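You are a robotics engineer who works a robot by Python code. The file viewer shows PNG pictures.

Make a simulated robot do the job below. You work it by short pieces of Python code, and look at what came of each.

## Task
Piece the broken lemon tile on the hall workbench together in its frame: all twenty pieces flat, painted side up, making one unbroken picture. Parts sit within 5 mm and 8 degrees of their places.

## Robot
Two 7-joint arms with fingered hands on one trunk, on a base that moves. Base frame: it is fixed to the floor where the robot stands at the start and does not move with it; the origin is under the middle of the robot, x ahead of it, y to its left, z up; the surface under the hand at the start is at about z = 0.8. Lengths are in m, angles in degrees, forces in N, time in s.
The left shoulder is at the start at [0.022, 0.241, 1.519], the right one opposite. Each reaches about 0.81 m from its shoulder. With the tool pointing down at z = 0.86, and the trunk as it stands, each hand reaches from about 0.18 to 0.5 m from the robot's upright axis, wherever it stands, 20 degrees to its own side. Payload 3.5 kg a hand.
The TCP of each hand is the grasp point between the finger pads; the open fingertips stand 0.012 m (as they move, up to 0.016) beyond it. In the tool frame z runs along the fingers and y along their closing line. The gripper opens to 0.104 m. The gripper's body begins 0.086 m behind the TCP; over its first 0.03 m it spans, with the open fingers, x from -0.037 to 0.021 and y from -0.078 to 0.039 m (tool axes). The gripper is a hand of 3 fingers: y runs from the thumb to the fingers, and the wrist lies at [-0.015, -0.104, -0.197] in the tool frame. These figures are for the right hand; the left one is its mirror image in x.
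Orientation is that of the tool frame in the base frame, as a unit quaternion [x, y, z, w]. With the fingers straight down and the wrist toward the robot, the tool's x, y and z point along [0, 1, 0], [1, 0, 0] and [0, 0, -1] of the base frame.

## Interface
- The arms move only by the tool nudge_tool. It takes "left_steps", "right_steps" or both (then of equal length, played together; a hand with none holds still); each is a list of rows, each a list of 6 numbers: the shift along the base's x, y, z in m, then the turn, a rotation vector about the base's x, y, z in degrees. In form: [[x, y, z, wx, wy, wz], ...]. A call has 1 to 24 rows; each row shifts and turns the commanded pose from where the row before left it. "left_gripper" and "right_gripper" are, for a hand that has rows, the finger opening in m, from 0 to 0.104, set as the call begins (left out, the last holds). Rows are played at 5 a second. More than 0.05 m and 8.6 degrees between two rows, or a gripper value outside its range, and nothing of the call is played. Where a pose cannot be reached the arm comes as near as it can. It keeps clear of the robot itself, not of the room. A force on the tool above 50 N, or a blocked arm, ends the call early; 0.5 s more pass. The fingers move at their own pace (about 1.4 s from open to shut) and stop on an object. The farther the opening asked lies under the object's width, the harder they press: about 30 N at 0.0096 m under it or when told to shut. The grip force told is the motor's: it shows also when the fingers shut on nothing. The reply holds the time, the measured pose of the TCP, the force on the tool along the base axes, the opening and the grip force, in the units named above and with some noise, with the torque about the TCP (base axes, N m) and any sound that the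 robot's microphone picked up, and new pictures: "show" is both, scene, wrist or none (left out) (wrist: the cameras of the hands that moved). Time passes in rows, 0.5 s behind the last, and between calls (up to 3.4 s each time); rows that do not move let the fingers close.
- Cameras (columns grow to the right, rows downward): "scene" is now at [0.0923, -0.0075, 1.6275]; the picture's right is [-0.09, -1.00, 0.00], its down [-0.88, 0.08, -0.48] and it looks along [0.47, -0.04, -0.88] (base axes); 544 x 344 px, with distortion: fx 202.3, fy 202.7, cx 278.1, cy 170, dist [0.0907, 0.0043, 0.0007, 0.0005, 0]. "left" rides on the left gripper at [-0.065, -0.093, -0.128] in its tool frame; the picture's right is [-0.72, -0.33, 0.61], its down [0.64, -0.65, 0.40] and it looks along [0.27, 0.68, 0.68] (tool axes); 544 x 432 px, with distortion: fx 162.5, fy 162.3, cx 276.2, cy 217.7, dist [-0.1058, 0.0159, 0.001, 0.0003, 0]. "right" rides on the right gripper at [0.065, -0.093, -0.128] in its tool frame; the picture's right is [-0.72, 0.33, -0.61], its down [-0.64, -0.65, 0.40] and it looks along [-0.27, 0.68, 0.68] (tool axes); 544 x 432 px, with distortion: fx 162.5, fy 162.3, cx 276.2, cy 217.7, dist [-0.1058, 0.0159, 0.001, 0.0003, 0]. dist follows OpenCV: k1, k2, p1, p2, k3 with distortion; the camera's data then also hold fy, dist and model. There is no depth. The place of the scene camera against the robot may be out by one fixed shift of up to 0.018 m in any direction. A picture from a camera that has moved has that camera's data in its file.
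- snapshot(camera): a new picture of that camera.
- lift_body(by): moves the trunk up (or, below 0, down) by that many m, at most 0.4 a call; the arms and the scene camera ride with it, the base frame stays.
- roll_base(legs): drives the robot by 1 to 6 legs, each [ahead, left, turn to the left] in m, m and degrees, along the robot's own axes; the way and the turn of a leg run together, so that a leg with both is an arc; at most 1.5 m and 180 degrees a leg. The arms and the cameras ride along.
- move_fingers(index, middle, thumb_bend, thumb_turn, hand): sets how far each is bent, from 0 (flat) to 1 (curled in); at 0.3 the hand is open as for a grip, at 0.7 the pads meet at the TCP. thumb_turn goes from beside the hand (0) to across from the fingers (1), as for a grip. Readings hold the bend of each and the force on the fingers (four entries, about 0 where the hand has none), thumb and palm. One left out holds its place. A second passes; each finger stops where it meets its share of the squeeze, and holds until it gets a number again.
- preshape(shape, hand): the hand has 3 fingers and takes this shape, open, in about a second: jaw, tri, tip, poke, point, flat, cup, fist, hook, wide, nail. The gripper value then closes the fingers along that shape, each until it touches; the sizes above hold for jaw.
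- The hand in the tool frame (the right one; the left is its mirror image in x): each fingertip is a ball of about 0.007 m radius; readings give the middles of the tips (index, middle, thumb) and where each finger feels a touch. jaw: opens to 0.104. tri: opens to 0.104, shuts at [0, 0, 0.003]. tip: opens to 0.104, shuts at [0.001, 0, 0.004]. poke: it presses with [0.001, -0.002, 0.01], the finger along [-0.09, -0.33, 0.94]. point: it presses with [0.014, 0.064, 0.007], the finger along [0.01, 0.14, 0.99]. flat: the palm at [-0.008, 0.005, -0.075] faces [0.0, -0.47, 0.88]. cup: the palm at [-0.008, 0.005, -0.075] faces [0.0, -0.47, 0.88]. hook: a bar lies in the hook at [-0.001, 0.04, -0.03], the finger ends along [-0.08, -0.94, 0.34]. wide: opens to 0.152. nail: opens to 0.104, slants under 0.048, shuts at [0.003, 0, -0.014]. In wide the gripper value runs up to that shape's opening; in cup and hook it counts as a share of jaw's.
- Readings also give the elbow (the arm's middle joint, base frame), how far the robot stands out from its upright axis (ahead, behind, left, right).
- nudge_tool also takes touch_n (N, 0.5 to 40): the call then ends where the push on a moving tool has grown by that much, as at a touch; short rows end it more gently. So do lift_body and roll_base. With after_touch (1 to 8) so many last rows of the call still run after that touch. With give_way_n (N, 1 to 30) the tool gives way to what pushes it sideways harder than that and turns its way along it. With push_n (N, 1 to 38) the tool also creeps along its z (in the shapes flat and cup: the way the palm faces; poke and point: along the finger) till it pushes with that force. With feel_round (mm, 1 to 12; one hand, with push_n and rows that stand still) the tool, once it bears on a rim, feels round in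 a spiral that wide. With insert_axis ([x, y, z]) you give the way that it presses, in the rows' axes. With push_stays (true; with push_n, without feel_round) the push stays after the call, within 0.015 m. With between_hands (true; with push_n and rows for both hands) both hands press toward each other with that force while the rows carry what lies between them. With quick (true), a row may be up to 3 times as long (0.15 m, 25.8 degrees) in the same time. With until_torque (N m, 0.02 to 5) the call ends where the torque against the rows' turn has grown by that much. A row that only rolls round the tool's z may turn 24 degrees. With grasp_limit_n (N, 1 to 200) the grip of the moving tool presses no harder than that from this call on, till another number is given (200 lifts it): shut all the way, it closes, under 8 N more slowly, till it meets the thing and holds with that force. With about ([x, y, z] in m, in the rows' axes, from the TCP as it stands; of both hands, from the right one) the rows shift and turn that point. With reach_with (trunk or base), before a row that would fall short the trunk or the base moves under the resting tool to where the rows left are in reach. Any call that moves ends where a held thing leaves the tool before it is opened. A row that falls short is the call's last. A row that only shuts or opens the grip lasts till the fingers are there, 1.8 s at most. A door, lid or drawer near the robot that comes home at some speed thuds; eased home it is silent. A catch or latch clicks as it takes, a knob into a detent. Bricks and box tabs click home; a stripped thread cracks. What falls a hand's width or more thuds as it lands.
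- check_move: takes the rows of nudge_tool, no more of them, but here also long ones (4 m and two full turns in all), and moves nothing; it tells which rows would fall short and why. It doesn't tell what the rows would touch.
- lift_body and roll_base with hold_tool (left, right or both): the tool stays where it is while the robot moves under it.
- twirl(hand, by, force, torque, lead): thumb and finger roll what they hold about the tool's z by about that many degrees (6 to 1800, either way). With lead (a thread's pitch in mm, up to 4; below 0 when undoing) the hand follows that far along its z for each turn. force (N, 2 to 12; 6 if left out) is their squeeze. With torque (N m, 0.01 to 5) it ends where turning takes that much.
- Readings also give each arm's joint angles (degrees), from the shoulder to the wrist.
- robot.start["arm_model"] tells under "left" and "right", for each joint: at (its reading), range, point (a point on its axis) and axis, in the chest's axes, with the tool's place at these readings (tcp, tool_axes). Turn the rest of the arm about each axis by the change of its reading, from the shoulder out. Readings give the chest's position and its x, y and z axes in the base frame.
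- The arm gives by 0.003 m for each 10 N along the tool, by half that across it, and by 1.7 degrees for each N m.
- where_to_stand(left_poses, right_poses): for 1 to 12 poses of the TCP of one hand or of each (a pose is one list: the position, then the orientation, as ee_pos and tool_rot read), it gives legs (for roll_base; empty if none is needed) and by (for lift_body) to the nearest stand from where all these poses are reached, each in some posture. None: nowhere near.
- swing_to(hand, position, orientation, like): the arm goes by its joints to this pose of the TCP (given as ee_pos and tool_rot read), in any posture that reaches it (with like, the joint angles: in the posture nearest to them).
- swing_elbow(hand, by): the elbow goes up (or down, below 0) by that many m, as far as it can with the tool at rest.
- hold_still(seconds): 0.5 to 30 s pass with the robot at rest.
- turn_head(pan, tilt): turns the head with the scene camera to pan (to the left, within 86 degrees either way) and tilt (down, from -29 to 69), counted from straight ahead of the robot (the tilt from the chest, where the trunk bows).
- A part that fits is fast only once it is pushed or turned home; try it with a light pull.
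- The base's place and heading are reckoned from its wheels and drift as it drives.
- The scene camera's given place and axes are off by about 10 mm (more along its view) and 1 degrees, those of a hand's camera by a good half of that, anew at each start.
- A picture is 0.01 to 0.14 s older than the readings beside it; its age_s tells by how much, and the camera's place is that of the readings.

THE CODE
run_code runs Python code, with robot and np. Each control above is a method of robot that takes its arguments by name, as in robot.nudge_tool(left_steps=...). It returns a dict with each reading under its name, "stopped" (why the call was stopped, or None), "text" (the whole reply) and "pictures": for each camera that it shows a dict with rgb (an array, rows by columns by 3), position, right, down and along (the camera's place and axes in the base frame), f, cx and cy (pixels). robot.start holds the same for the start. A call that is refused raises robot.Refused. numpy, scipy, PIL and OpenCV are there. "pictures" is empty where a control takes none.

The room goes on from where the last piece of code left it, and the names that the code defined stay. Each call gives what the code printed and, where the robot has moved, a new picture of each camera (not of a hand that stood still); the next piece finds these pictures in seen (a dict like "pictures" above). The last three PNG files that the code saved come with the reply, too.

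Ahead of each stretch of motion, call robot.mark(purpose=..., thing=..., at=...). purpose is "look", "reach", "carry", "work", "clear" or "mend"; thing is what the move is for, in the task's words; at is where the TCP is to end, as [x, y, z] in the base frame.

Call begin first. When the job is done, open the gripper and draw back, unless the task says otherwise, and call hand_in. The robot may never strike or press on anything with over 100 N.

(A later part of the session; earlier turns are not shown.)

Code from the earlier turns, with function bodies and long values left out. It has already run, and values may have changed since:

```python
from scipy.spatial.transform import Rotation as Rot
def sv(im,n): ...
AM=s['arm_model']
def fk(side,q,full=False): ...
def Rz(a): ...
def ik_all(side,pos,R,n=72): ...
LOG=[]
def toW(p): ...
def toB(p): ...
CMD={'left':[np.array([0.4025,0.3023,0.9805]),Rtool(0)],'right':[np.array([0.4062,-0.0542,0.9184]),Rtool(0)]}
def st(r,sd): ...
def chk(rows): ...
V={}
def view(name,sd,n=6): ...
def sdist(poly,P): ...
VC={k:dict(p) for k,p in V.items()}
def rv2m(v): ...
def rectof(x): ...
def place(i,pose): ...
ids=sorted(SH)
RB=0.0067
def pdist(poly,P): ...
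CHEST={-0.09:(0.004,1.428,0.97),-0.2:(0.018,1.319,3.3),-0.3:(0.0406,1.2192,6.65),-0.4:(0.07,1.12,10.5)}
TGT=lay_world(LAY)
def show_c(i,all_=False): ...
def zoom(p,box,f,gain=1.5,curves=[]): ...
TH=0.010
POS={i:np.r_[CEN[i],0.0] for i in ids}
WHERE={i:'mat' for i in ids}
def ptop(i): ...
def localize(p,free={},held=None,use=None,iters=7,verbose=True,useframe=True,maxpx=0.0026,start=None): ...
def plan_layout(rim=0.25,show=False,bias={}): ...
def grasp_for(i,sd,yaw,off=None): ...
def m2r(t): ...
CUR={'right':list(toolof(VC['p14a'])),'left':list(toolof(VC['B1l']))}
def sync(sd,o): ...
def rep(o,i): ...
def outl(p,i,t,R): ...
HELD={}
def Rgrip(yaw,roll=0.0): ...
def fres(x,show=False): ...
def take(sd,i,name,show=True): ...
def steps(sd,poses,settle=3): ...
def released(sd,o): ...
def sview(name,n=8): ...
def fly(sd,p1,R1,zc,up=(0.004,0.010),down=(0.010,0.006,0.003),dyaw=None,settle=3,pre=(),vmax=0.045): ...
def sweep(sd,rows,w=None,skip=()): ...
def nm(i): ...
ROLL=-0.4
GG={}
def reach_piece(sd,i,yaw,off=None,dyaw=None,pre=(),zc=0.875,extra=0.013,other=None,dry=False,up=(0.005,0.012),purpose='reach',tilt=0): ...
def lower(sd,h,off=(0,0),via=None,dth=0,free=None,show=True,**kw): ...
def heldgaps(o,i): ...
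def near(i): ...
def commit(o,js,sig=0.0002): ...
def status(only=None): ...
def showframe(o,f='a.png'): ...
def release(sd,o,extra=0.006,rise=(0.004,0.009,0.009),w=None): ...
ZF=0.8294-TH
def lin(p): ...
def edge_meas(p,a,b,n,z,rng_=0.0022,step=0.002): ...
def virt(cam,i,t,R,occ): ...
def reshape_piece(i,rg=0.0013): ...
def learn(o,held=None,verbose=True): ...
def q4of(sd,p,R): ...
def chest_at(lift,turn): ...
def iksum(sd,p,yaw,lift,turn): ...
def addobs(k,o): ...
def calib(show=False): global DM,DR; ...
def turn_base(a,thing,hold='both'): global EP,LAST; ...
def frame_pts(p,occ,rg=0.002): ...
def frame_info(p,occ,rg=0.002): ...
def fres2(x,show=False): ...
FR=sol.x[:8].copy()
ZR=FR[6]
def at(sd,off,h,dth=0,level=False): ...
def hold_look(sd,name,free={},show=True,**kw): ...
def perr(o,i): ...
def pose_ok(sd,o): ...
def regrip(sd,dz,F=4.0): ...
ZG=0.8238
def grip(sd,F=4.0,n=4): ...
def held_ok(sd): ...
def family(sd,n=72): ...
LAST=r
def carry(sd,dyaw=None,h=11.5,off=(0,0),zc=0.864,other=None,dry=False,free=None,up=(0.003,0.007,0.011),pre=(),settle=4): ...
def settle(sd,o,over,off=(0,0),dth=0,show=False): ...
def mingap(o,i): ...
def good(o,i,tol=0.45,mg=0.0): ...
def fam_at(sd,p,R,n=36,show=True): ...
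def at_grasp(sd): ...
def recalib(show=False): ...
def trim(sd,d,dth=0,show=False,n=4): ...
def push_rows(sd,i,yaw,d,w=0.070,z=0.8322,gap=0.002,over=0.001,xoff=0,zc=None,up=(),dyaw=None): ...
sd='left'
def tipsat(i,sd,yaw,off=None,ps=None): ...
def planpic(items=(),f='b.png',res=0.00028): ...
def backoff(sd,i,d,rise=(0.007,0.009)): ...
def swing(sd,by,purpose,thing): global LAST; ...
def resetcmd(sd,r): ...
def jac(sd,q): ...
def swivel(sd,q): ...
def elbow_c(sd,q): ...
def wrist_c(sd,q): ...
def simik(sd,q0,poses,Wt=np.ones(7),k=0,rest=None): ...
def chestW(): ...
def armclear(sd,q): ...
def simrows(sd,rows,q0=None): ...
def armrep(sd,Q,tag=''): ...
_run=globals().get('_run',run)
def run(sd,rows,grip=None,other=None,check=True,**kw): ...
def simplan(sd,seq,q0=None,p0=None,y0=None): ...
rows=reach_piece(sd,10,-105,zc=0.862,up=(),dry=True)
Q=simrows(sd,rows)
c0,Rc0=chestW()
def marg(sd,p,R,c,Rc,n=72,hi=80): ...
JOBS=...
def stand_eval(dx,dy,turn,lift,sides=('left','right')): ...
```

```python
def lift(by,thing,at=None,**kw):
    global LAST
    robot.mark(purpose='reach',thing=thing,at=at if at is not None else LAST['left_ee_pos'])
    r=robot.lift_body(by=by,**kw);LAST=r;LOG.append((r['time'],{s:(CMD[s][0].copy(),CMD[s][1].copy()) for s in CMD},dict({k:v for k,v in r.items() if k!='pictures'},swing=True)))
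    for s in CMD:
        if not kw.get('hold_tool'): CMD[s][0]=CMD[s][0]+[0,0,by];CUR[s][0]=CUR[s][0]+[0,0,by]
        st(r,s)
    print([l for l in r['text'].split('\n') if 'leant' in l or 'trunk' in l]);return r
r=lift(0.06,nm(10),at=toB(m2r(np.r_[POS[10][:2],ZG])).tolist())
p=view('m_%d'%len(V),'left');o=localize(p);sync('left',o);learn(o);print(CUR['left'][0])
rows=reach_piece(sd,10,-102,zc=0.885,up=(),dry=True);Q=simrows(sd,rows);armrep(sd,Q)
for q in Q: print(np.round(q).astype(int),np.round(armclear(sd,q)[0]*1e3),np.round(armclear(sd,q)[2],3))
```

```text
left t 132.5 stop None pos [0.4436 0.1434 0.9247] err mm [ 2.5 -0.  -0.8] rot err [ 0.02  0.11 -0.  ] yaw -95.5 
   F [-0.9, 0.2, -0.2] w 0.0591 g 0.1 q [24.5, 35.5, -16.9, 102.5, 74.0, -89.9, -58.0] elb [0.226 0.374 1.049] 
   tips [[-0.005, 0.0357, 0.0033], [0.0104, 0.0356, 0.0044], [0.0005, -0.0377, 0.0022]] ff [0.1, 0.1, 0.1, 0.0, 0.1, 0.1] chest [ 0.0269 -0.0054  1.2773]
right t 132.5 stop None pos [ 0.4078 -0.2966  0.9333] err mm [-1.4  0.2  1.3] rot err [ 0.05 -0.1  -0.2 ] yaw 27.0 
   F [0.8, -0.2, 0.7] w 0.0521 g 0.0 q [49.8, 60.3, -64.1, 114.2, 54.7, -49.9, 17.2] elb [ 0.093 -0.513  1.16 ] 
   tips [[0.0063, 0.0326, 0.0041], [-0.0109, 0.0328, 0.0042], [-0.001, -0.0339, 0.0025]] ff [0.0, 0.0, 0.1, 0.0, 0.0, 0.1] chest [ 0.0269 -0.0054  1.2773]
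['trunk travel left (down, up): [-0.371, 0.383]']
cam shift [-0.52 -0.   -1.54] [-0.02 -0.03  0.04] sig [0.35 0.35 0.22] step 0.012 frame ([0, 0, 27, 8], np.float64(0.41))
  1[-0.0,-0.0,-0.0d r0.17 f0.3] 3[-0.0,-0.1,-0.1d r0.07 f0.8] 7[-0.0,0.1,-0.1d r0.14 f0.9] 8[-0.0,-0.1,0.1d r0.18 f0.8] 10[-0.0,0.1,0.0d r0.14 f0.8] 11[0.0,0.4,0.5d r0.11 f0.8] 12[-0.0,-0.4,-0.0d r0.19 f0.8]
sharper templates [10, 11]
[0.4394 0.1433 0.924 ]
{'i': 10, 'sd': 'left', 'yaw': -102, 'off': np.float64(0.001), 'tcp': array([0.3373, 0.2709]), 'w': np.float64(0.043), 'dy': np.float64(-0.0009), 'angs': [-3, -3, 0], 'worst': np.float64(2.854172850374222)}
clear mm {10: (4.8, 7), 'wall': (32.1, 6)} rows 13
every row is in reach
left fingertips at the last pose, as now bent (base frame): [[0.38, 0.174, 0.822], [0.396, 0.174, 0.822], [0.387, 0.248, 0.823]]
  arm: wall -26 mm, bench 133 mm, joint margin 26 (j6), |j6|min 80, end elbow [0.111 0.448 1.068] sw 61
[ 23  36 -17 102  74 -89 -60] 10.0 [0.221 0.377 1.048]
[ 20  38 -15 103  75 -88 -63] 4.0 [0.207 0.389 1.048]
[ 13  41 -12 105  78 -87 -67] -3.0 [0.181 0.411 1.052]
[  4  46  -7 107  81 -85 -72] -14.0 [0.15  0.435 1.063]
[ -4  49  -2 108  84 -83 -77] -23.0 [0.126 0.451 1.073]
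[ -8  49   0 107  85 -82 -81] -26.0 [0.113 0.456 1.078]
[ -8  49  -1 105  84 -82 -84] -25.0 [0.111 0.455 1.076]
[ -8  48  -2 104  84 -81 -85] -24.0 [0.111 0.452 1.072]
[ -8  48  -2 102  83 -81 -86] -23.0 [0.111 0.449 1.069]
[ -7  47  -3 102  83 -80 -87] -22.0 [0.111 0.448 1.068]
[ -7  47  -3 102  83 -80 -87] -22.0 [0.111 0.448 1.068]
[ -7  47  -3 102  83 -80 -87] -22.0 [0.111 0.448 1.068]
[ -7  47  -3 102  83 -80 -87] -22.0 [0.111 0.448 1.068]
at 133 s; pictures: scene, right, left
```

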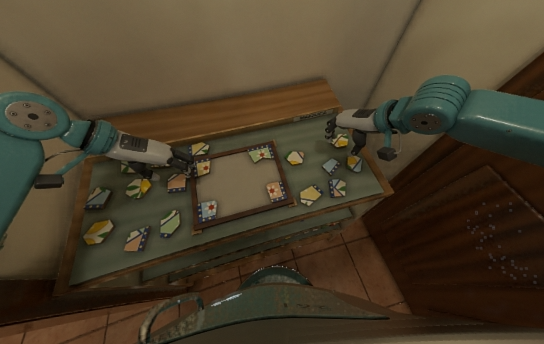

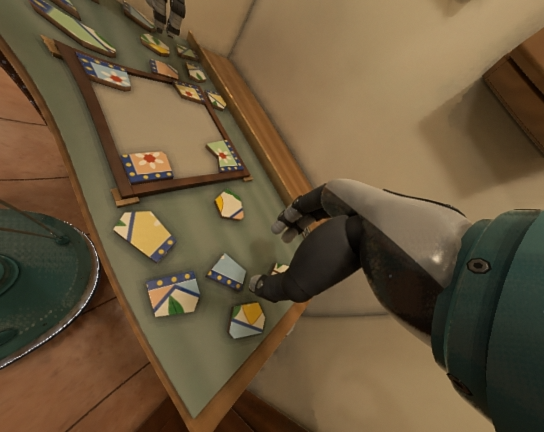

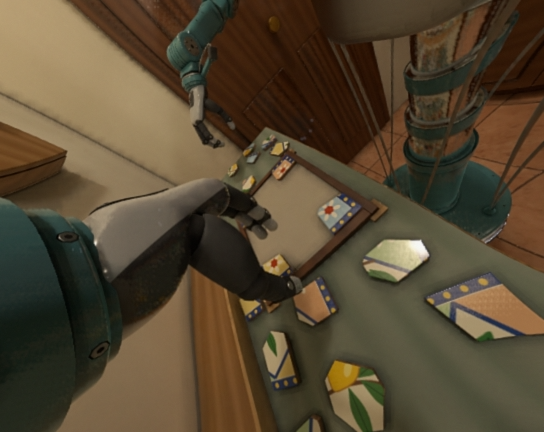

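```python
q_now=np.array(LAST['left_joint angles']);Qf,Ef=family('left',144);okk=Qf[:,5]<0
for sw in (0,5,10,15,20):
    k=np.argmin([abs(swivel('left',a)-sw) if a[5]<0 else 999 for a in Qf]);print('sw',round(swivel('left',Qf[k])),np.round(Qf[k]),np.round(Ef[k],3));Q=simrows(sd,rows,Qf[k]);armrep(sd,Q);print('   j6',np.round(Q[:,5]).astype(int))
```

```text
sw 10 [  22.   12.    5.  103.   53. -112.  -69.] [0.212 0.275 1.003]
  arm: wall 27 mm, bench 98 mm, joint margin 3 (j6), |j6|min 107, end elbow [0.098 0.347 0.997] sw 26
   j6 [-111 -111 -112 -112 -112 -111 -110 -109 -108 -107 -107 -107 -107]
sw 10 [  22.   12.    5.  103.   53. -112.  -69.] [0.212 0.275 1.003]
  arm: wall 27 mm, bench 98 mm, joint margin 3 (j6), |j6|min 107, end elbow [0.098 0.347 0.997] sw 26
   j6 [-111 -111 -112 -112 -112 -111 -110 -109 -108 -107 -107 -107 -107]
sw 10 [  22.   12.    5.  103.   53. -112.  -69.] [0.212 0.275 1.003]
  arm: wall 27 mm, bench 98 mm, joint margin 3 (j6), |j6|min 107, end elbow [0.098 0.347 0.997] sw 26
   j6 [-111 -111 -112 -112 -112 -111 -110 -109 -108 -107 -107 -107 -107]
sw 15 [  22.   16.    2.  103.   57. -109.  -67.] [0.213 0.292 1.007]
  arm: wall 20 mm, bench 102 mm, joint margin 7 (j6), |j6|min 104, end elbow [0.096 0.363 1.004] sw 31
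   j6 [-108 -108 -108 -108 -108 -107 -106 -105 -104 -104 -104 -104 -104]
sw 20 [  22.   20.   -2.  103.   61. -106.  -65.] [0.214 0.31  1.013]
  arm: wall 11 mm, bench 108 mm, joint margin 10 (j6), |j6|min 100, end elbow [0.096 0.38  1.013] sw 36
   j6 [-105 -104 -104 -104 -104 -103 -102 -101 -100 -100 -100 -100 -100]
at 133 s; pictures: none, as the robot has not moved
```

```python
r=swing('left',-0.06,'reach',nm(10))
rows=reach_piece(sd,10,-101,off=0.0,zc=0.885,up=(),dry=True);Q=simrows(sd,rows);d,z,m=armrep(sd,Q)
if d>0.017 and m>5:
    o=reach_piece(sd,10,-101,off=0.0,zc=0.885,up=());learn(o);print([l for l in LAST['text'].split('\n') if 'leant' in l])
    if pose_ok(sd,o): o=grip(sd,F=3.5);print(held_ok(sd))
```

```text
left t 133.8 stop None pos [0.4406 0.1438 0.9249] err mm [-0.5  0.4 -0.6] rot err [-0.23  0.03 -0.  ] yaw -95.5 
   F [-1.6, 0.9, -0.3] w 0.0591 g 0.1 q [21.8, 13.0, 4.6, 102.6, 53.8, -111.9, -68.9] elb [0.213 0.279 1.004] 
   tips [[-0.005, 0.0357, 0.0033], [0.0104, 0.0356, 0.0044], [0.0005, -0.0377, 0.0022]] ff [0.0, 0.1, 0.0, 0.1, 0.0, 0.0] chest [ 0.0265 -0.0045  1.2764]
[]
{'i': 10, 'sd': 'left', 'yaw': -101, 'off': np.float64(0.0), 'tcp': array([0.3383, 0.2707]), 'w': np.float64(0.0431), 'dy': np.float64(-0.0012), 'angs': [-4, -4, 1], 'worst': np.float64(3.854172850374215)}
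clear mm {10: (4.7, 7), 'wall': (31.7, 6)} rows 13
every row is in reach
left fingertips at the last pose, as now bent (base frame): [[0.381, 0.174, 0.822], [0.397, 0.174, 0.822], [0.387, 0.248, 0.823]]
  arm: wall 25 mm, bench 98 mm, joint margin 3 (j6), |j6|min 106, end elbow [0.097 0.349 0.996] sw 27
at 134 s; pictures: scene
```

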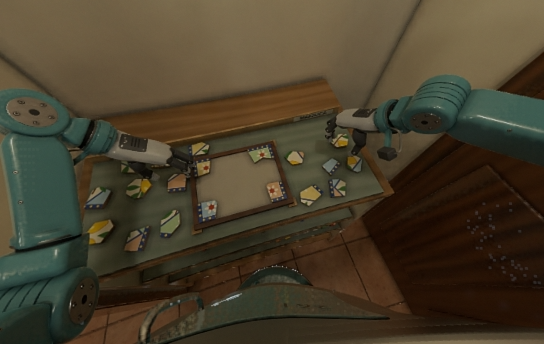

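```python
def leant():
    l=[l for l in LAST['text'].split('\n') if 'leant' in l or 'sound' in l.lower() or 'heard' in l]
    if l: print('!!',l)
o=reach_piece(sd,10,-101,off=0.0,zc=0.885,up=());learn(o);leant()
if pose_ok(sd,o): o=grip(sd,F=3.5);print(held_ok(sd))
```

```text
{'i': 10, 'sd': 'left', 'yaw': -101, 'off': np.float64(0.0), 'tcp': array([0.3383, 0.2707]), 'w': np.float64(0.0431), 'dy': np.float64(-0.0012), 'angs': [-4, -4, 1], 'worst': np.float64(3.854172850374215)}
clear mm {10: (4.7, 7), 'wall': (31.7, 6)} rows 13
  arm: wall 25 mm, bench 98 mm, joint margin 3 (j6), |j6|min 106, end elbow [0.097 0.349 0.996] sw 27
left t 136.5 stop None pos [0.3402 0.2723 0.8261] err mm [0.3 1.5 0.3] rot err [-0.22  0.    0.28] yaw -100.5 
   F [0.3, 0.1, -0.6] w 0.0559 g 0.1 q [-7.1, 35.5, 7.9, 101.9, 74.1, -92.2, -88.5] elb [0.098 0.406 1.032] 
   tips [[-0.0054, 0.0361, 0.0046], [0.0118, 0.0349, 0.0041], [-0.0004, -0.0353, 0.0031]] ff [0.0, 0.0, 0.0, 0.0, 0.0, 0.0] chest [ 0.0265 -0.0048  1.2768]
cam shift [-1.45 -0.07 -0.18] [-0.12  0.06  0.27] sig [0.23 0.33 0.43] step 0.000 frame ([0, 0, 11, 0], np.float64(0.07))
  2[0.0,0.0,-0.0d r0.20 f0.8] 7[-0.0,-0.0,-0.0d r0.12 f0.8] 9[0.1,0.0,-0.1d r0.10 f0.9] 10[-0.3,-0.4,-0.1d r0.21 f0.7]
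tool error mm [-0.12  1.75  2.53] [-0.3   0.06  0.36] None
sharper templates [9]
POSE NOT OK
at 137 s; pictures: scene, left
```

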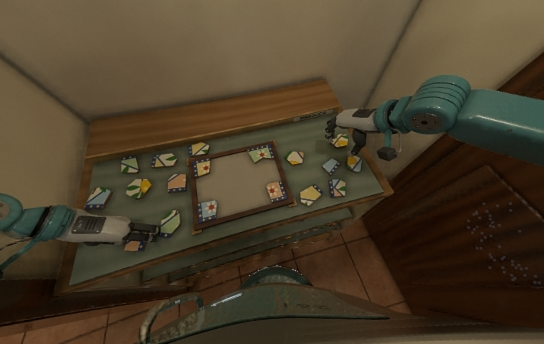

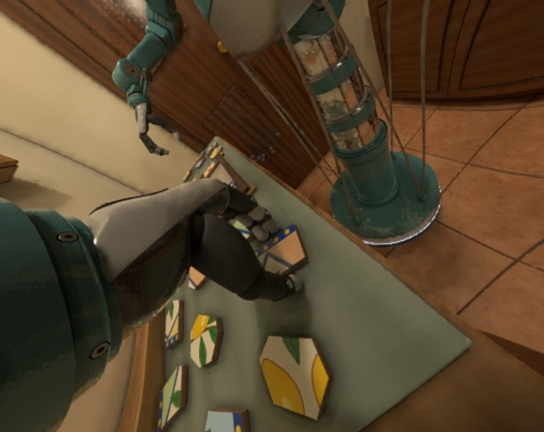

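```python
o=grip(sd,F=3.5,n=5);print(held_ok(sd));leant()
def simrows2(sd,rows,q0=None,want=20,rate=6):
    """as simrows, but the elbow also drifts so as to keep the joints off their limits"""
    c,Rc=chestW();q=np.array(LAST[sd+'_joint angles']) if q0 is None else q0;p,R=fk(sd,q);out=[];rg=np.array(AM[sd]['range'])
    cost=lambda a:(np.maximum(want-np.minimum(a-rg[:,0],rg[:,1]-a),0)[[0,1,2,4,5,6]]**2).sum()
    for r_ in np.asarray(rows,float).reshape(-1,6):
        p=p+Rc.T@r_[:3];R=rv2m(Rc.T@np.radians(r_[3:]))@R;q=simik(sd,q,[(p,R)])[-1]
        if cost(q)>0:
            nv=np.linalg.svd(jac(sd,q)[2])[2][-1];cs=[q+nv*s for s in np.linspace(-2*rate,2*rate,13)];q=min(cs,key=lambda a:cost(a)+0.02*((a-q)**2).sum());q=simik(sd,q,[(p,R)])[-1]
        out.append(q.copy())
    return np.array(out)
plan_layout(rim=0.3)
rows=carry(sd,h=7.5,dry=True);print(np.round(np.cumsum(rows[:,:3],0)+CUR[sd][0],3)[::2])
for f_ in (simrows,simrows2):
    Q=f_(sd,rows);armrep(sd,Q);print([(round(armclear(sd,q)[0]*1e3),round(swivel(sd,q))) for q in Q])
```

```text
left t 138.0 stop None pos [0.3421 0.2702 0.8248] err mm [2.  1.2 1.8] rot err [-0.22  0.    0.39] yaw -100.4 
   F [-0.3, 1.0, 2.7] w 0.0382 g 3.7 q [-6.8, 35.4, 7.5, 101.8, 73.5, -92.0, -88.4] elb [0.098 0.405 1.03 ] 
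   tips [[-0.0058, 0.0216, 0.004], [0.0108, 0.0233, 0.0037], [0.0002, -0.0319, 0.0026]] ff [1.7, 0.6, 0.0, 0.0, 5.6, 0.1] chest [ 0.0264 -0.0047  1.2768]
[[-0.0064, 0.0171, 0.0032], [0.0106, 0.0166, 0.0034], [-0.0024, -0.0321, 0.0081]]
cam shift [-0.82  0.4   0.4 ] [-0.12 -0.02  0.25] sig [0.22 0.31 0.41] step 0.000 frame ([0, 0, 10, 0], np.float64(0.14))
  2[0.0,0.0,-0.0d r0.20 f0.8] 7[-0.0,-0.0,-0.0d r0.13 f0.8] 9[0.0,-0.0,-0.1d r0.09 f0.9] 10[0.4,3.6,1.7d r0.18 f0.5]
in hand [-1.   -2.17  2.69] tool [0.3388 0.2705 0.8242]
True
planned gaps min -0.30 mean 0.70 max 2.04
clear mm {5: (0.8, 20), 'wall': (31.4, 0)} rows 26
every row is in reach
left fingertips at the last pose, as now bent (base frame): [[0.534, -0.177, 0.835], [0.55, -0.174, 0.836], [0.527, -0.123, 0.835]]
[[ 0.339  0.27   0.827]
 [ 0.339  0.27   0.845]
 [ 0.34   0.264  0.851]
 [ 0.346  0.235  0.856]
 [ 0.359  0.179  0.861]
 [ 0.375  0.1    0.864]
 [ 0.393  0.017  0.864]
 [ 0.408 -0.052  0.861]
 [ 0.417 -0.094  0.856]
 [ 0.421 -0.111  0.852]
 [ 0.421 -0.112  0.843]
 [ 0.421 -0.112  0.84 ]
 [ 0.421 -0.112  0.84 ]]
  arm: wall -4 mm, bench 93 mm, joint margin 19 (j2), |j6|min 76, end elbow [0.216 0.17  1.007] sw 10
[(-2, 45), (-2, 45), (-4, 45), (-3, 45), (0, 45), (8, 43), (17, 41), (32, 39), (48, 35), (67, 31), (86, 26), (104, 22), (127, 19), (151, 16), (172, 14), (187, 12), (194, 11), (197, 11), (199, 10), (199, 10), (199, 10), (199, 10), (199, 10), (199, 10), (199, 10), (199, 10)]
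  arm: wall -4 mm, bench 93 mm, joint margin 20 (j2), |j6|min 75, end elbow [0.221 0.176 1.008] sw 13
[(-2, 45), (-2, 45), (-4, 45), (-3, 45), (0, 45), (8, 43), (17, 41), (32, 39), (48, 35), (67, 31), (86, 26), (104, 22), (127, 19), (151, 16), (172, 14), (187, 12), (194, 11), (196, 12), (197, 12), (196, 13), (196, 13), (196, 13), (196, 13), (196, 13), (196, 13), (196, 13)]
at 138 s; pictures: scene, left, a.png
```

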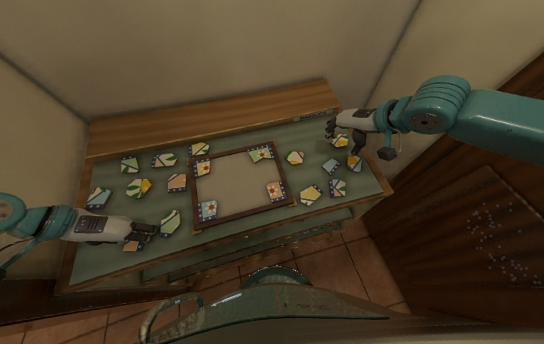

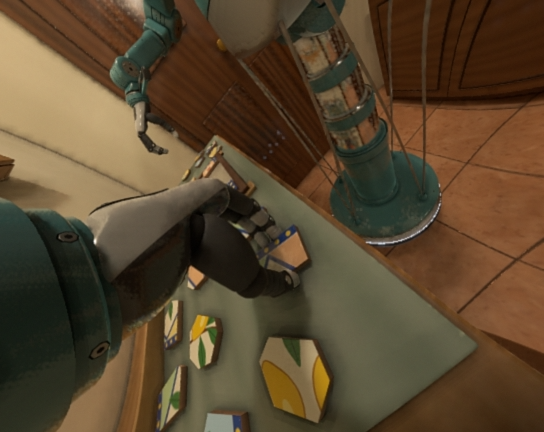

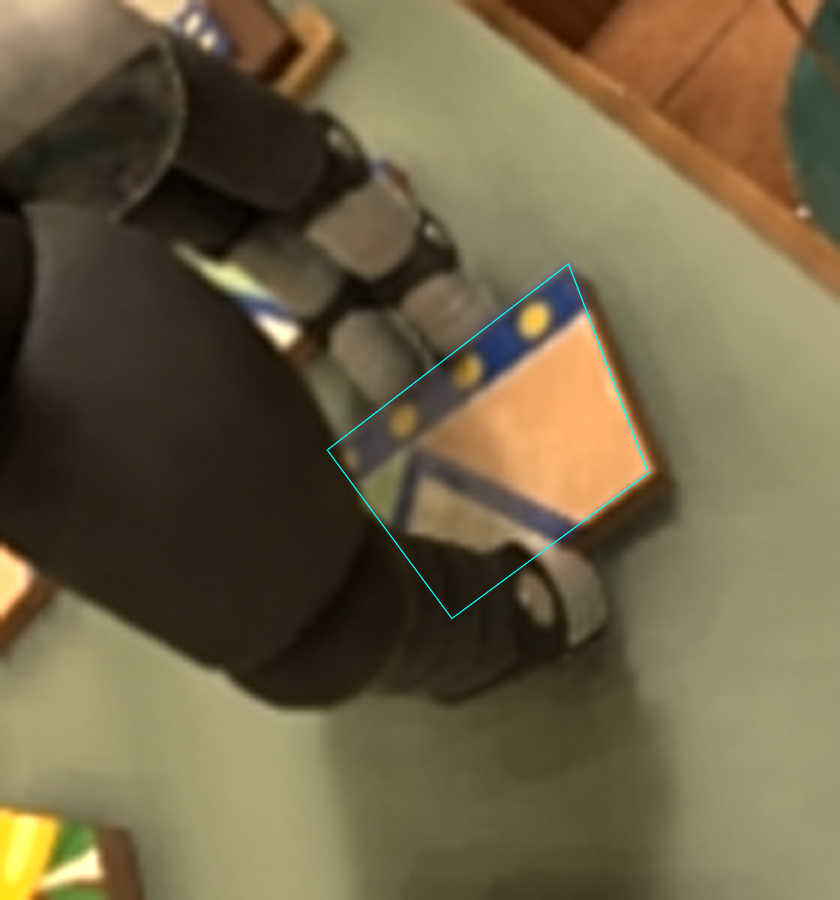

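```python
def run(sd,rows,grip=None,other=None,check=True,**kw):
    rows=np.asarray(rows,float)
    for s,rs in [(sd,rows)]+([(other[0],np.asarray(other[1],float))] if other is not None else []):
        if np.abs(rs[:,:3].sum(0)).max()>0.03 or abs(rs[:,5].sum())>10:
            d0=armclear(s,np.array(LAST[s+'_joint angles']))[0]
            for f_ in (simrows,simrows2):
                d,z,m=armrep(s,f_(s,rs))
                if d<min(0.015,d0-0.0015) or z<0.01: raise RuntimeError('arm too near the room')
    r=_run(sd,rows,grip=grip,other=other,check=check,**kw);leant();return r
pre=[[0,0,0.003,0,0,0],[0,-0.002,0.007,0,0,0],[0,-0.007,0.010,0,0,0]]
o=carry(sd,h=13,pre=pre,up=(),off=(0.3,0.3))
```

```text
clear mm {5: (3.0, 20), 'wall': (31.4, 0)} rows 25
  arm: wall -2 mm, bench 92 mm, joint margin 19 (j2), |j6|min 77, end elbow [0.217 0.17  1.008] sw 10
  arm: wall -2 mm, bench 92 mm, joint margin 20 (j2), |j6|min 76, end elbow [0.222 0.176 1.009] sw 13
   elbow on the way [0.181 0.272 0.988] [15.2, 13.6, -19.1, 104.9, 48.8, -89.2, -54.8]
left t 143.6 stop None pos [ 0.4242 -0.114   0.8447] err mm [ 1.7 -0.8  0.8] rot err [-0.23  0.02 -0.1 ] yaw -87.2 
   F [-0.4, -0.1, -0.1] w 0.0371 g 3.6 q [33.5, 4.8, -42.9, 80.8, 45.4, -69.0, -38.2] elb [0.252 0.202 1.022] 
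   tips [[-0.0058, 0.0216, 0.004], [0.0106, 0.023, 0.0045], [0.0007, -0.0311, 0.0026]] ff [2.4, 1.9, 0.0, 0.1, 4.2, 0.0] chest [ 0.0266 -0.0048  1.2765]
[[-0.0056, 0.0165, 0.0034], [0.0102, 0.0177, 0.0044], [0.0001, -0.0253, 0.0035]]
cam shift [1.32 0.98 0.26] [-0.12  0.14 -0.03] sig [0.31 0.23 0.26] step 0.006 frame ([21, 5, 10, 0], np.float64(0.17))
  5[-0.0,-0.1,0.1d r0.14 f0.8] 13[0.0,-0.3,-0.1d r0.12 f0.7] 19[0.0,0.0,0.0d r0.10 f0.8] 20[-0.0,0.0,0.0d r0.06 f0.8]
  held moved (world axes) [ 0.   -0.19  0.07] [0.09 0.95 0.65] rel 0.15 frac 0.53 sig [0.18 0.23 0.3  0.89 0.55 0.38]
piece 10 vs target: xy mm [-0.83 -0.52] bottom over floor 12.22 rot [-0.02  1.2  -0.03]
gaps {(5, 10): [-0.1, -0.3], (10, 'R'): [-0.2, -0.1]}
err [-0.93 -0.52 12.22 -0.03]
at 144 s; pictures: scene, left, a.png
```

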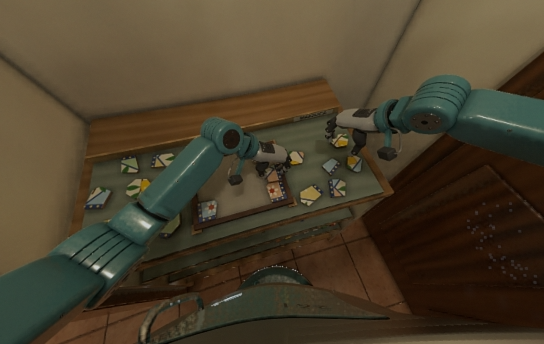

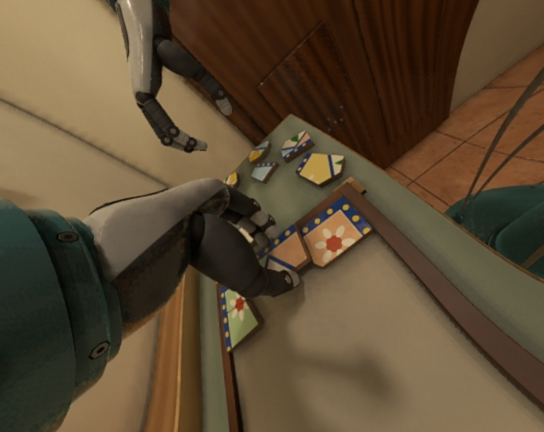

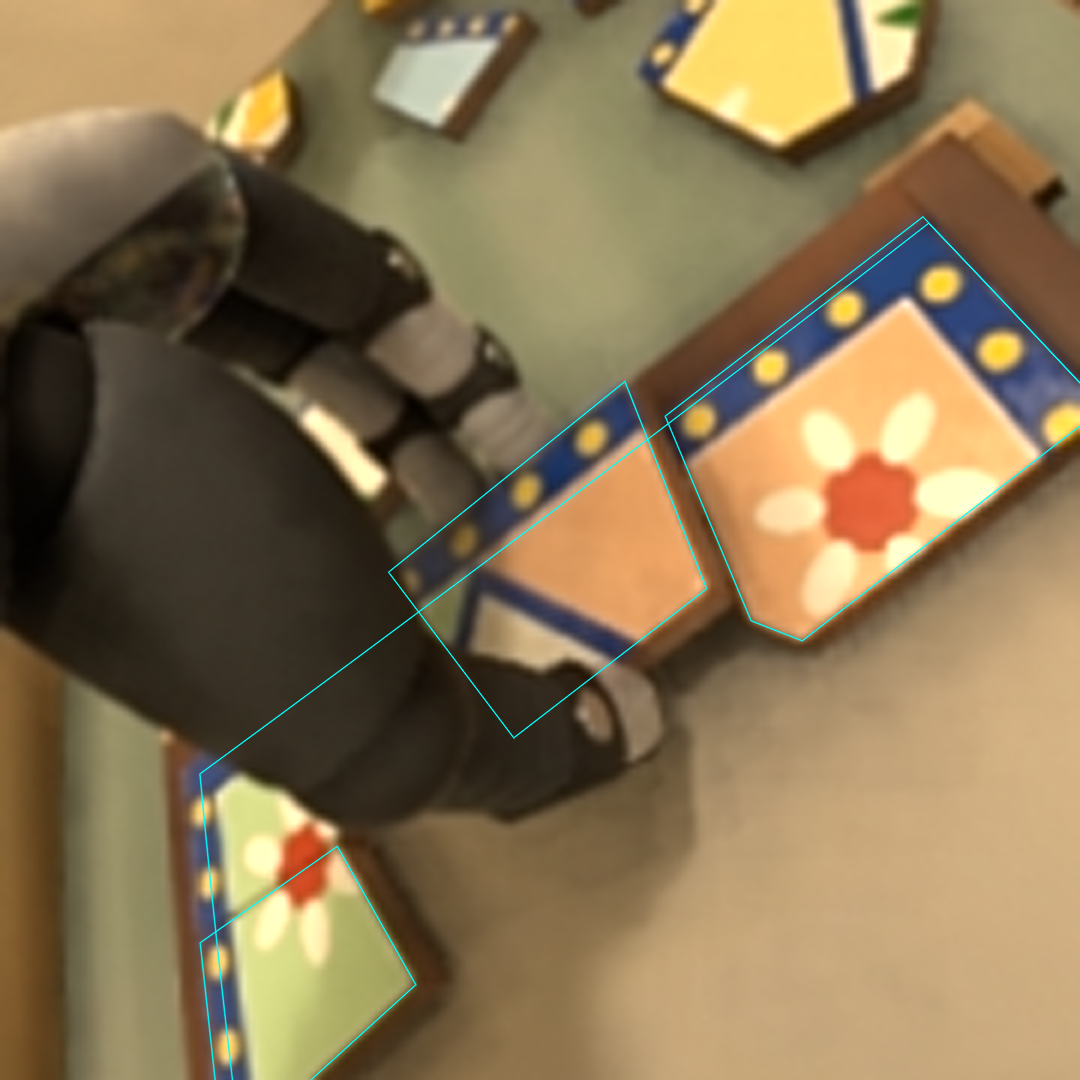

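```python
def trim(sd,d,dth=0,show=False,n=3):
    i=HELD[sd][0];d=np.array(d)*1e-3
    rows=[[d[0],d[1],d[2]*0.15,0,0,dth],[0,0,d[2]*0.85,0,0,0]] if d[2]<-0.0015 else [[d[0],d[1],d[2],0,0,dth],[0]*6]
    r=run(sd,rows+[[0]*6]*n,check=False);print(r.get(sd+'_touch'),r.get(sd+'_mean force'))
    k='t%d_%d'%(i,len(V));o=hold_look(sd,k,show=show);o['name']=k;VC[k]=o['cam'];heldgaps(o,i);return o
o=settle(sd,o,'rim',off=(-0.2,0.0),show=True);print(good(o,10));print(LAST['text'][:900])
```

```text
left t 144.7 stop None pos [ 0.4245 -0.1128  0.8375] err mm [ 1.3 -0.1  0.2] rot err [-0.23  0.02 -0.12] yaw -87.2 
   F [-0.7, -0.3, -0.3] w 0.0371 g 3.8 q [33.3, 4.6, -42.9, 79.4, 45.5, -67.9, -39.2] elb [0.252 0.205 1.019] 
   tips [[-0.0058, 0.0216, 0.004], [0.0106, 0.023, 0.0045], [0.0007, -0.0311, 0.0026]] ff [2.4, 2.6, 0.0, 0.1, 4.3, 0.1] chest [ 0.0265 -0.0048  1.2765]
[[-0.0058, 0.0171, 0.0043], [0.0098, 0.0184, 0.0057], [-0.0002, -0.0255, 0.0031]] [-0.15, -0.03, 0.36]
cam shift [1.07 0.43 0.38] [-0.17  0.13 -0.09] sig [0.31 0.22 0.27] step 0.003 frame ([0, 5, 10, 0], np.float64(0.22))
  5[-0.0,-0.0,0.1d r0.13 f0.8] 13[0.1,-0.3,-0.0d r0.12 f0.7] 19[0.1,0.0,0.0d r0.10 f0.8] 20[-0.0,0.0,0.0d r0.06 f0.8]
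  held moved (world axes) [-0.01 -0.18  0.07] [0.12 0.74 0.7 ] rel 0.14 frac 0.53 sig [0.18 0.23 0.29 0.88 0.54 0.37]
piece 10 vs target: xy mm [-0.17 -0.38] bottom over floor 5.40 rot [-0.04  1.    0.01]
gaps {(5, 10): [0.6, 0.4], (10, 'R'): [-0.0, -0.0]}
err [-0.25 -0.39  5.4   0.01]
NOT YET [-0.25 -0.39  5.4   0.01] -0.04347826956084
False
time: 144.7
left_ee_pos: [0.5359, -0.1533, 0.8375]
left_tool_rot: [0.994, 0.112, 0.001, 0.005]
left_ft_force: [-0.7, -0.3, -0.3]
left_mean force: [-0.15, -0.03, 0.36]
left_moment: [-0.03, 0.01, -0.02]
left_gripper_width: 0.0371
left_grasp_force: 3.8
left_shape: jaw
left_bend: [0.58, 0.58, 0.53, 1.0]
left_finger forces: [2.4, 2.6, 0.0, 0.1, 4.3, 0.1]
left_fingertips: [[-0.0058, 0.0216, 0.004], [0.0106, 0.023, 0.0045], [0.0007, -0.0311, 0.0026]]
left_touch: [[-0.0058, 0.0171, 0.0043], [0.0098, 0.0184, 0.0057], [-0.0002, -0.0255, 0.0031]]
left_joint angles: [33.3, 4.6, -42.9, 79.4, 45.5, -67.9, -39.2]
left_elbow: [0.3109, 0.1296, 1.0192]
right_ee_pos: [0.5528, -0.3374, 0.9335]
right_tool_rot: [0.446, 0.895, 0.0, 0.004]
right_ft_force: [0.2, -1.0, 0.3]
right_mean force: [0.2, -0.22, -0.31]
right_moment: [-0.01, 0.0, -0.02]
right_gripper_width: 0.0521
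right_grasp_force: 0.0
right_shape: jaw
r
at 145 s; pictures: scene, left, a.png
```

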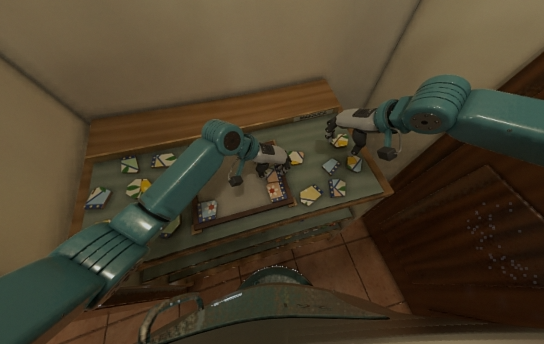

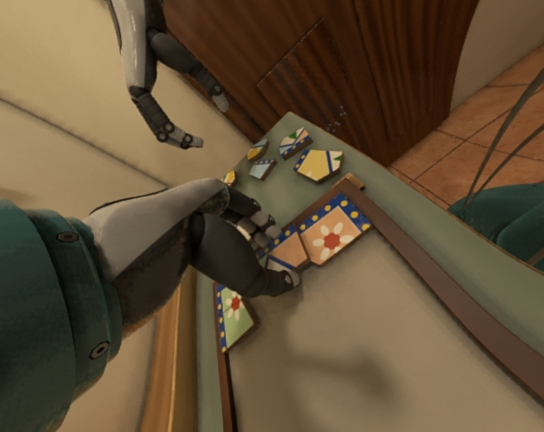

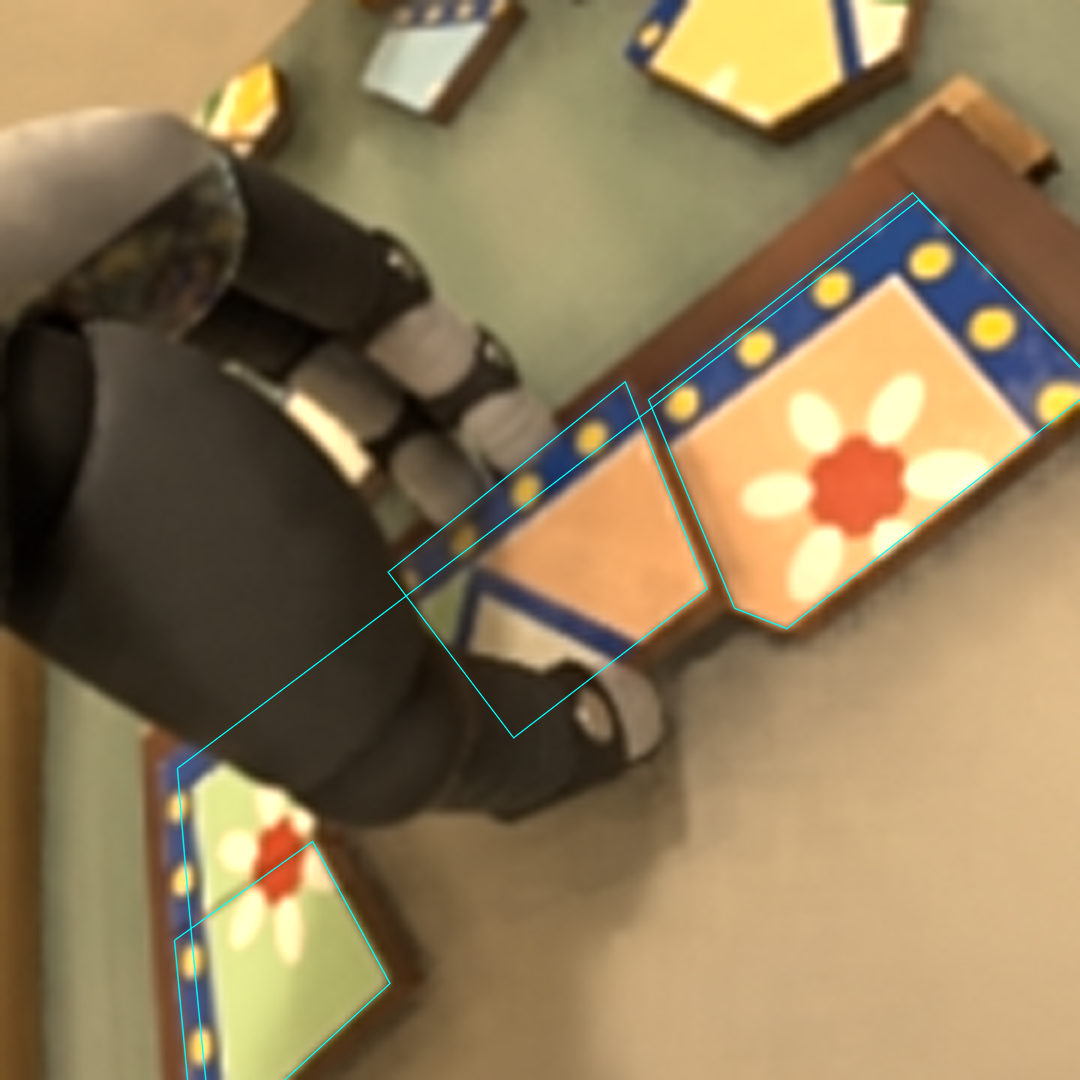

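```python
o=trim(sd,(0,0.6,0),n=1)
if mingap(o,10)>0.2: o=release(sd,o);learn(o)
```

```text
left t 145.4 stop None pos [ 0.4245 -0.1127  0.8375] err mm [ 1.3 -0.6  0.2] rot err [-0.23  0.02 -0.12] yaw -87.2 
   F [0.5, -0.1, -0.8] w 0.0371 g 3.7 q [33.3, 4.6, -42.9, 79.4, 45.5, -67.9, -39.2] elb [0.252 0.205 1.019] 
   tips [[-0.0058, 0.0216, 0.004], [0.0106, 0.023, 0.0045], [0.0007, -0.0311, 0.0026]] ff [2.4, 2.7, 0.1, 0.0, 4.3, 0.0] chest [ 0.0265 -0.0048  1.2765]
[[-0.0059, 0.0166, 0.0041], [0.0098, 0.0177, 0.0055], [0.0001, -0.0243, 0.0037]] [-0.12, -0.36, 0.21]
cam shift [1.07 0.13 0.35] [-0.18  0.12 -0.09] sig [0.3  0.22 0.27] step 0.005 frame ([0, 5, 11, 0], np.float64(0.21))
  5[-0.0,-0.0,0.1d r0.13 f0.8] 13[0.1,-0.3,-0.0d r0.11 f0.7] 19[0.1,0.0,0.0d r0.10 f0.8] 20[-0.0,0.0,0.0d r0.06 f0.8]
  held moved (world axes) [-0.01 -0.19  0.07] [0.11 0.75 0.69] rel 0.14 frac 0.53 sig [0.17 0.23 0.29 0.88 0.53 0.37]
piece 10 vs target: xy mm [-0.14 -0.35] bottom over floor 5.39 rot [-0.04  0.99 -0.  ]
gaps {(5, 10): [0.6, 0.5], (10, 'R'): [-0.0, 0.0]}
at 145 s; pictures: scene
```

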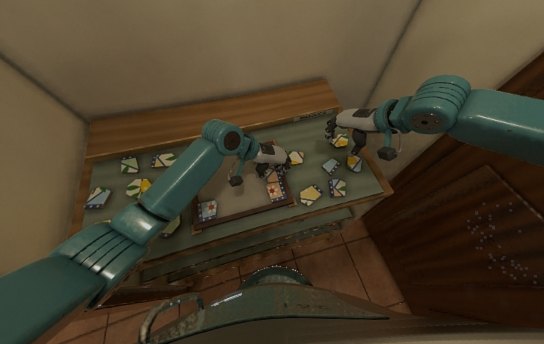

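```python
o=trim(sd,(0,0.5,0),n=2)
if mingap(o,10)>0.2 and perr(o,10)[1]<0.9: o=release(sd,o);learn(o)
```

```text
left t 146.4 stop None pos [ 0.4236 -0.1111  0.8366] err mm [ 0.3  0.4 -0.7] rot err [-0.23  0.02 -0.12] yaw -87.2 
   F [0.1, 0.5, -0.4] w 0.0371 g 3.5 q [33.2, 4.8, -42.9, 79.8, 45.5, -68.0, -39.1] elb [0.252 0.203 1.022] 
   tips [[-0.0058, 0.0216, 0.004], [0.0106, 0.023, 0.0045], [0.0007, -0.0311, 0.0026]] ff [2.6, 2.7, 0.0, 0.0, 4.6, 0.1] chest [ 0.0266 -0.0048  1.2765]
[[-0.0057, 0.017, 0.0043], [0.0096, 0.0181, 0.0057], [0.0004, -0.0247, 0.0031]] [0.38, -0.05, 0.18]
cam shift [0.74 0.8  0.52] [-0.13  0.16 -0.11] sig [0.31 0.23 0.28] step 0.004 frame ([0, 5, 10, 0], np.float64(0.12))
  5[-0.2,0.0,0.1d r0.13 f0.8] 13[0.0,-0.3,-0.2d r0.12 f0.7] 19[0.1,0.0,-0.0d r0.10 f0.8] 20[0.0,0.0,0.0d r0.06 f0.8]
  held moved (world axes) [ 0.02 -0.19  0.09] [0.21 0.74 0.68] rel 0.13 frac 0.53 sig [0.17 0.22 0.29 0.87 0.52 0.36]
piece 10 vs target: xy mm [-0.58  0.94] bottom over floor 5.42 rot [ 0.1   1.03 -0.01]
gaps {(5, 10): [0.3, 0.1], (10, 'R'): [1.3, 1.3]}
at 146 s; pictures: scene
```

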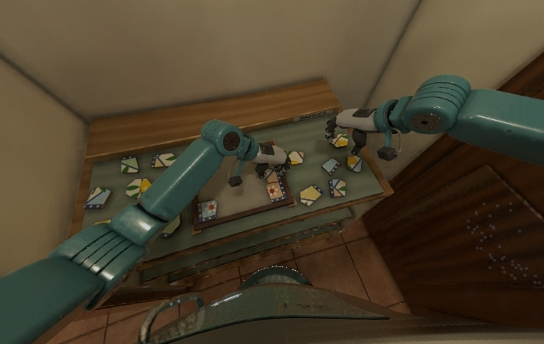

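```python
ZP=ZF+TH
def look_piece(sd,i,tag='r',tilt=True):
    p0=POS[i].copy();k='%s%d_%d'%(tag,i,len(V));p=view(k,sd);nb=[j for j in near(i) if WHERE[j]=='frame'];fr={j:(0.0004,0.8) for j in nb}
    if tilt:
        fr[i]=[0.0012,0.0012,0.002,0.05,0.05,0.04];o1=localize(p,free=fr,verbose=False)
        if i in o1['P']: rep(o1,i)
    fr[i]=(0.0015,2.5);o=localize(p,free=fr);sync(sd,o);commit(o,nb+[i]);o['name']=k;VC[k]=o['cam']
    print('shift',np.round((POS[i]-p0)*[1e3,1e3,1],2));status([i])
    sv(zoom(p,(175,160,355,340) if sd=='right' else (189,160,369,340),5.5,1.6,[outl(o['cam'],j,*o['P'][j]) for j in o['P'] if WHERE[j]=='frame']),'a.png');return o
def drop(sd,o,extra=0.006,n=3):
    i=HELD[sd][0];released(sd,o)
    robot.mark(purpose='carry',thing=nm(i),at=toB(m2r(CUR[sd][0])).tolist())
    r=run(sd,[[0]*6]*n,grip=GG[sd]['w']+extra,check=False);print(r.get(sd+'_touch'))
    return look_piece(sd,i)
def tipsW(sd): return np.array(LAST[sd+'_fingertips'])@CUR[sd][1].T+CUR[sd][0]
def travel(sd,i,u):
    """free travel of each tip along u before it meets piece i"""
    out=[];pl=place(i,POS[i])
    for c in tipsW(sd):
        dz=max(c[2]-ZP,0)
        if dz>=RB: out.append(np.inf);continue
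        re=np.sqrt(RB*RB-dz*dz);s=np.arange(0,0.02,0.0001);d=pdist(pl,c[:2]+s[:,None]*u)-re;out.append(s[np.argmax(d<0)] if (d<0).any() else np.inf)
    return np.array(out)
o=drop(sd,o);print(np.round(tipsW(sd),4),travel(sd,10,np.array([0,-1.])))
```

```text
left t 148.0 stop None pos [ 0.4234 -0.1112  0.8367] err mm [ 0.1  0.4 -0.6] rot err [-0.23  0.02 -0.12] yaw -87.2 
   F [-0.6, 0.9, 0.4] w 0.0467 g 0.0 q [33.2, 4.8, -42.9, 79.8, 45.5, -68.0, -39.1] elb [0.252 0.203 1.022] 
   tips [[-0.0059, 0.0277, 0.0035], [0.0105, 0.0286, 0.0044], [-0.0008, -0.0349, 0.0024]] ff [0.1, 0.3, 0.0, 0.0, 0.0, 0.1] chest [ 0.0265 -0.0048  1.2765]
None
10 [ 0.4198 -0.1088  0.8292] [-2.65  0.65 15.  ] sig [0.46 0.55 0.79 1.3  0.62 0.38]
cam shift [0.54 0.69 0.52] [-0.13  0.14 -0.11] sig [0.33 0.25 0.27] step 0.008 frame ([0, 7, 10, 0], np.float64(0.17))
  5[-0.5,-0.1,0.3d r0.13 f0.9] 10[0.6,0.2,0.0d r0.16 f0.7] 13[0.0,-0.4,-0.2d r0.11 f0.7] 19[0.1,0.0,-0.0d r0.10 f0.8] 20[-0.0,0.0,0.0d r0.06 f0.8]
shift [0.63 0.2  0.02]
gaps {(5, 10): [1.4, 1.1], (10, 'R'): [1.5, 1.5]}
[[ 0.4154 -0.1391  0.8343]
 [ 0.4318 -0.1393  0.8333]
 [ 0.4179 -0.0763  0.8348]] [  inf   inf 0.006]
at 148 s; pictures: scene, left, a.png
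```

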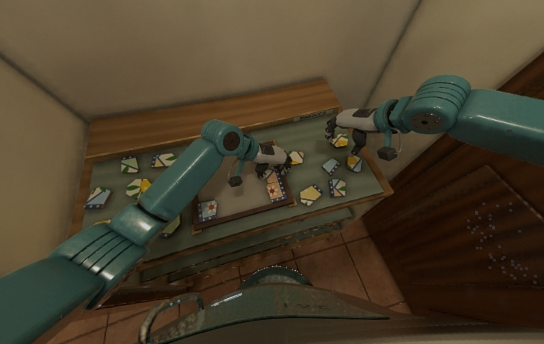

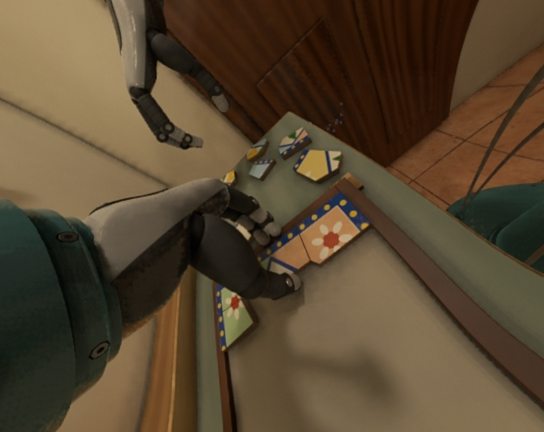

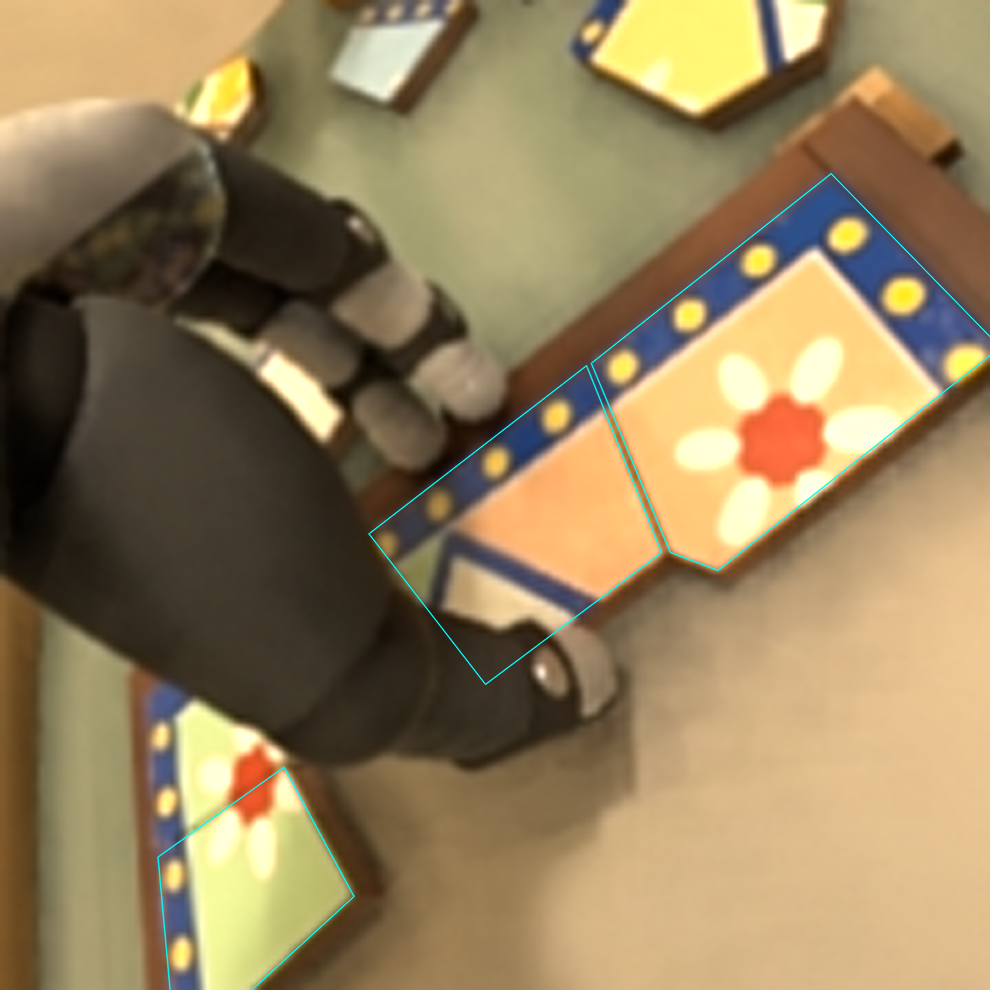

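```python
def tip_push_rows(sd,i,tip,pt,u,dist,roll=6,over=0.002,gap=0.0015,zc=0.8300,dyaw=0,hop=0.001):
    """rows that dip one side of the hand (tip 2: thumb, tip (0,1): both fingers) behind pt and press along u"""
    u=np.array(u,float)/np.linalg.norm(u);T=np.array(LAST[sd+'_fingertips']);tl=T[list(np.atleast_1d(tip))].mean(0)
    p0,R0=CUR[sd];a=roll*(-1 if tl[1]<0 else 1);Rf=lambda f,g:Rz(dyaw*g)@R0@Rot.from_euler('x',a*f,degrees=True).as_matrix()
    c0=p0+R0@tl;cs=np.r_[np.array(pt)-u*(RB+gap),zc];ce=cs+np.r_[u*(gap+dist+over),0];far=np.linalg.norm((cs-c0)[:2])
    way=[(np.r_[(c0[:2]+cs[:2])/2,c0[2]+hop],0.35,0.5)] if far>0.008 or abs(dyaw)>8 else []
    way+=[(np.r_[cs[:2],(c0[2]*2+zc)/3+hop*(far>0.008)],0.7,1),(cs,1,1),((cs+ce)/2,1,1),(ce,1,1)]
    return steps(sd,[(c-Rf(f,g)@tl,Rf(f,g)) for c,f,g in way],settle=2)
def tipclear(sd,rows,skip=()):
    p,R=CUR[sd][0].copy(),CUR[sd][1].copy();T=np.array(LAST[sd+'_fingertips']);rc=rectof(FR)
    for n,q in enumerate(rows):
        if not np.any(q): continue
        p=p+q[:3];R=Rot.from_rotvec(q[3:],degrees=True).as_matrix()@R;P=T@R.T+p;out=[]
        for c in P:
            best=min((np.hypot(max(pdist(place(j,POS[j]),c[None,:2])[0],0),max(c[2]-ptop(j),0))-RB,j) for j in ids if WHERE[j]!='hand' and j not in skip)
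            s=sdist(rc,c[None,:2])[0];dr=np.hypot(max(-s,s-0.014,0),max(c[2]-ZR,0))-RB
            out.append('%s:%.1f'%((best[1],best[0]*1e3) if best[0]<dr else ('rim',dr*1e3)))
        print(n,np.round(P[:,2],4),out)
pl=place(10,POS[10]);print(np.round(pl,4));cn=pl[np.argmax(pl@[0.62,0.78])]
rows=tip_push_rows(sd,10,2,cn,(-1.2,-1.5),0.0019);print(np.round(rows,4));tipclear(sd,rows);print(chk({sd:rows}))
```

```text
[[ 0.4365 -0.0851]
 [ 0.4536 -0.1288]
 [ 0.3922 -0.1293]
 [ 0.3954 -0.0878]]
[[ 0.0119 -0.0011  0.0023 -2.0982 -0.087   0.0089]
 [ 0.0119 -0.001  -0.0003 -2.0982 -0.087   0.0089]
 [-0.      0.0002 -0.0031 -1.7984 -0.0746  0.0076]
 [-0.0017 -0.0021  0.      0.      0.      0.    ]
 [-0.0017 -0.0021  0.      0.      0.      0.    ]
 [ 0.      0.      0.      0.      0.      0.    ]
 [ 0.      0.      0.      0.      0.      0.    ]]
0 [0.8376 0.8367 0.8358] ['rim:6.2', 'rim:5.2', '10:3.5']
1 [0.8383 0.8374 0.8342] ['rim:6.9', 'rim:6.0', '10:2.8']
2 [0.8361 0.8352 0.83  ] ['rim:4.6', 'rim:3.8', '10:1.5']
3 [0.8361 0.8352 0.83  ] ['rim:4.6', 'rim:3.8', '10:-1.2']
4 [0.8361 0.8352 0.83  ] ['rim:4.7', 'rim:3.9', '10:-3.8']
every row is in reach
left fingertips at the last pose, as now bent (base frame): [[0.557, -0.184, 0.836], [0.574, -0.181, 0.836], [0.549, -0.121, 0.829]]
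at 148 s; pictures: scene
```

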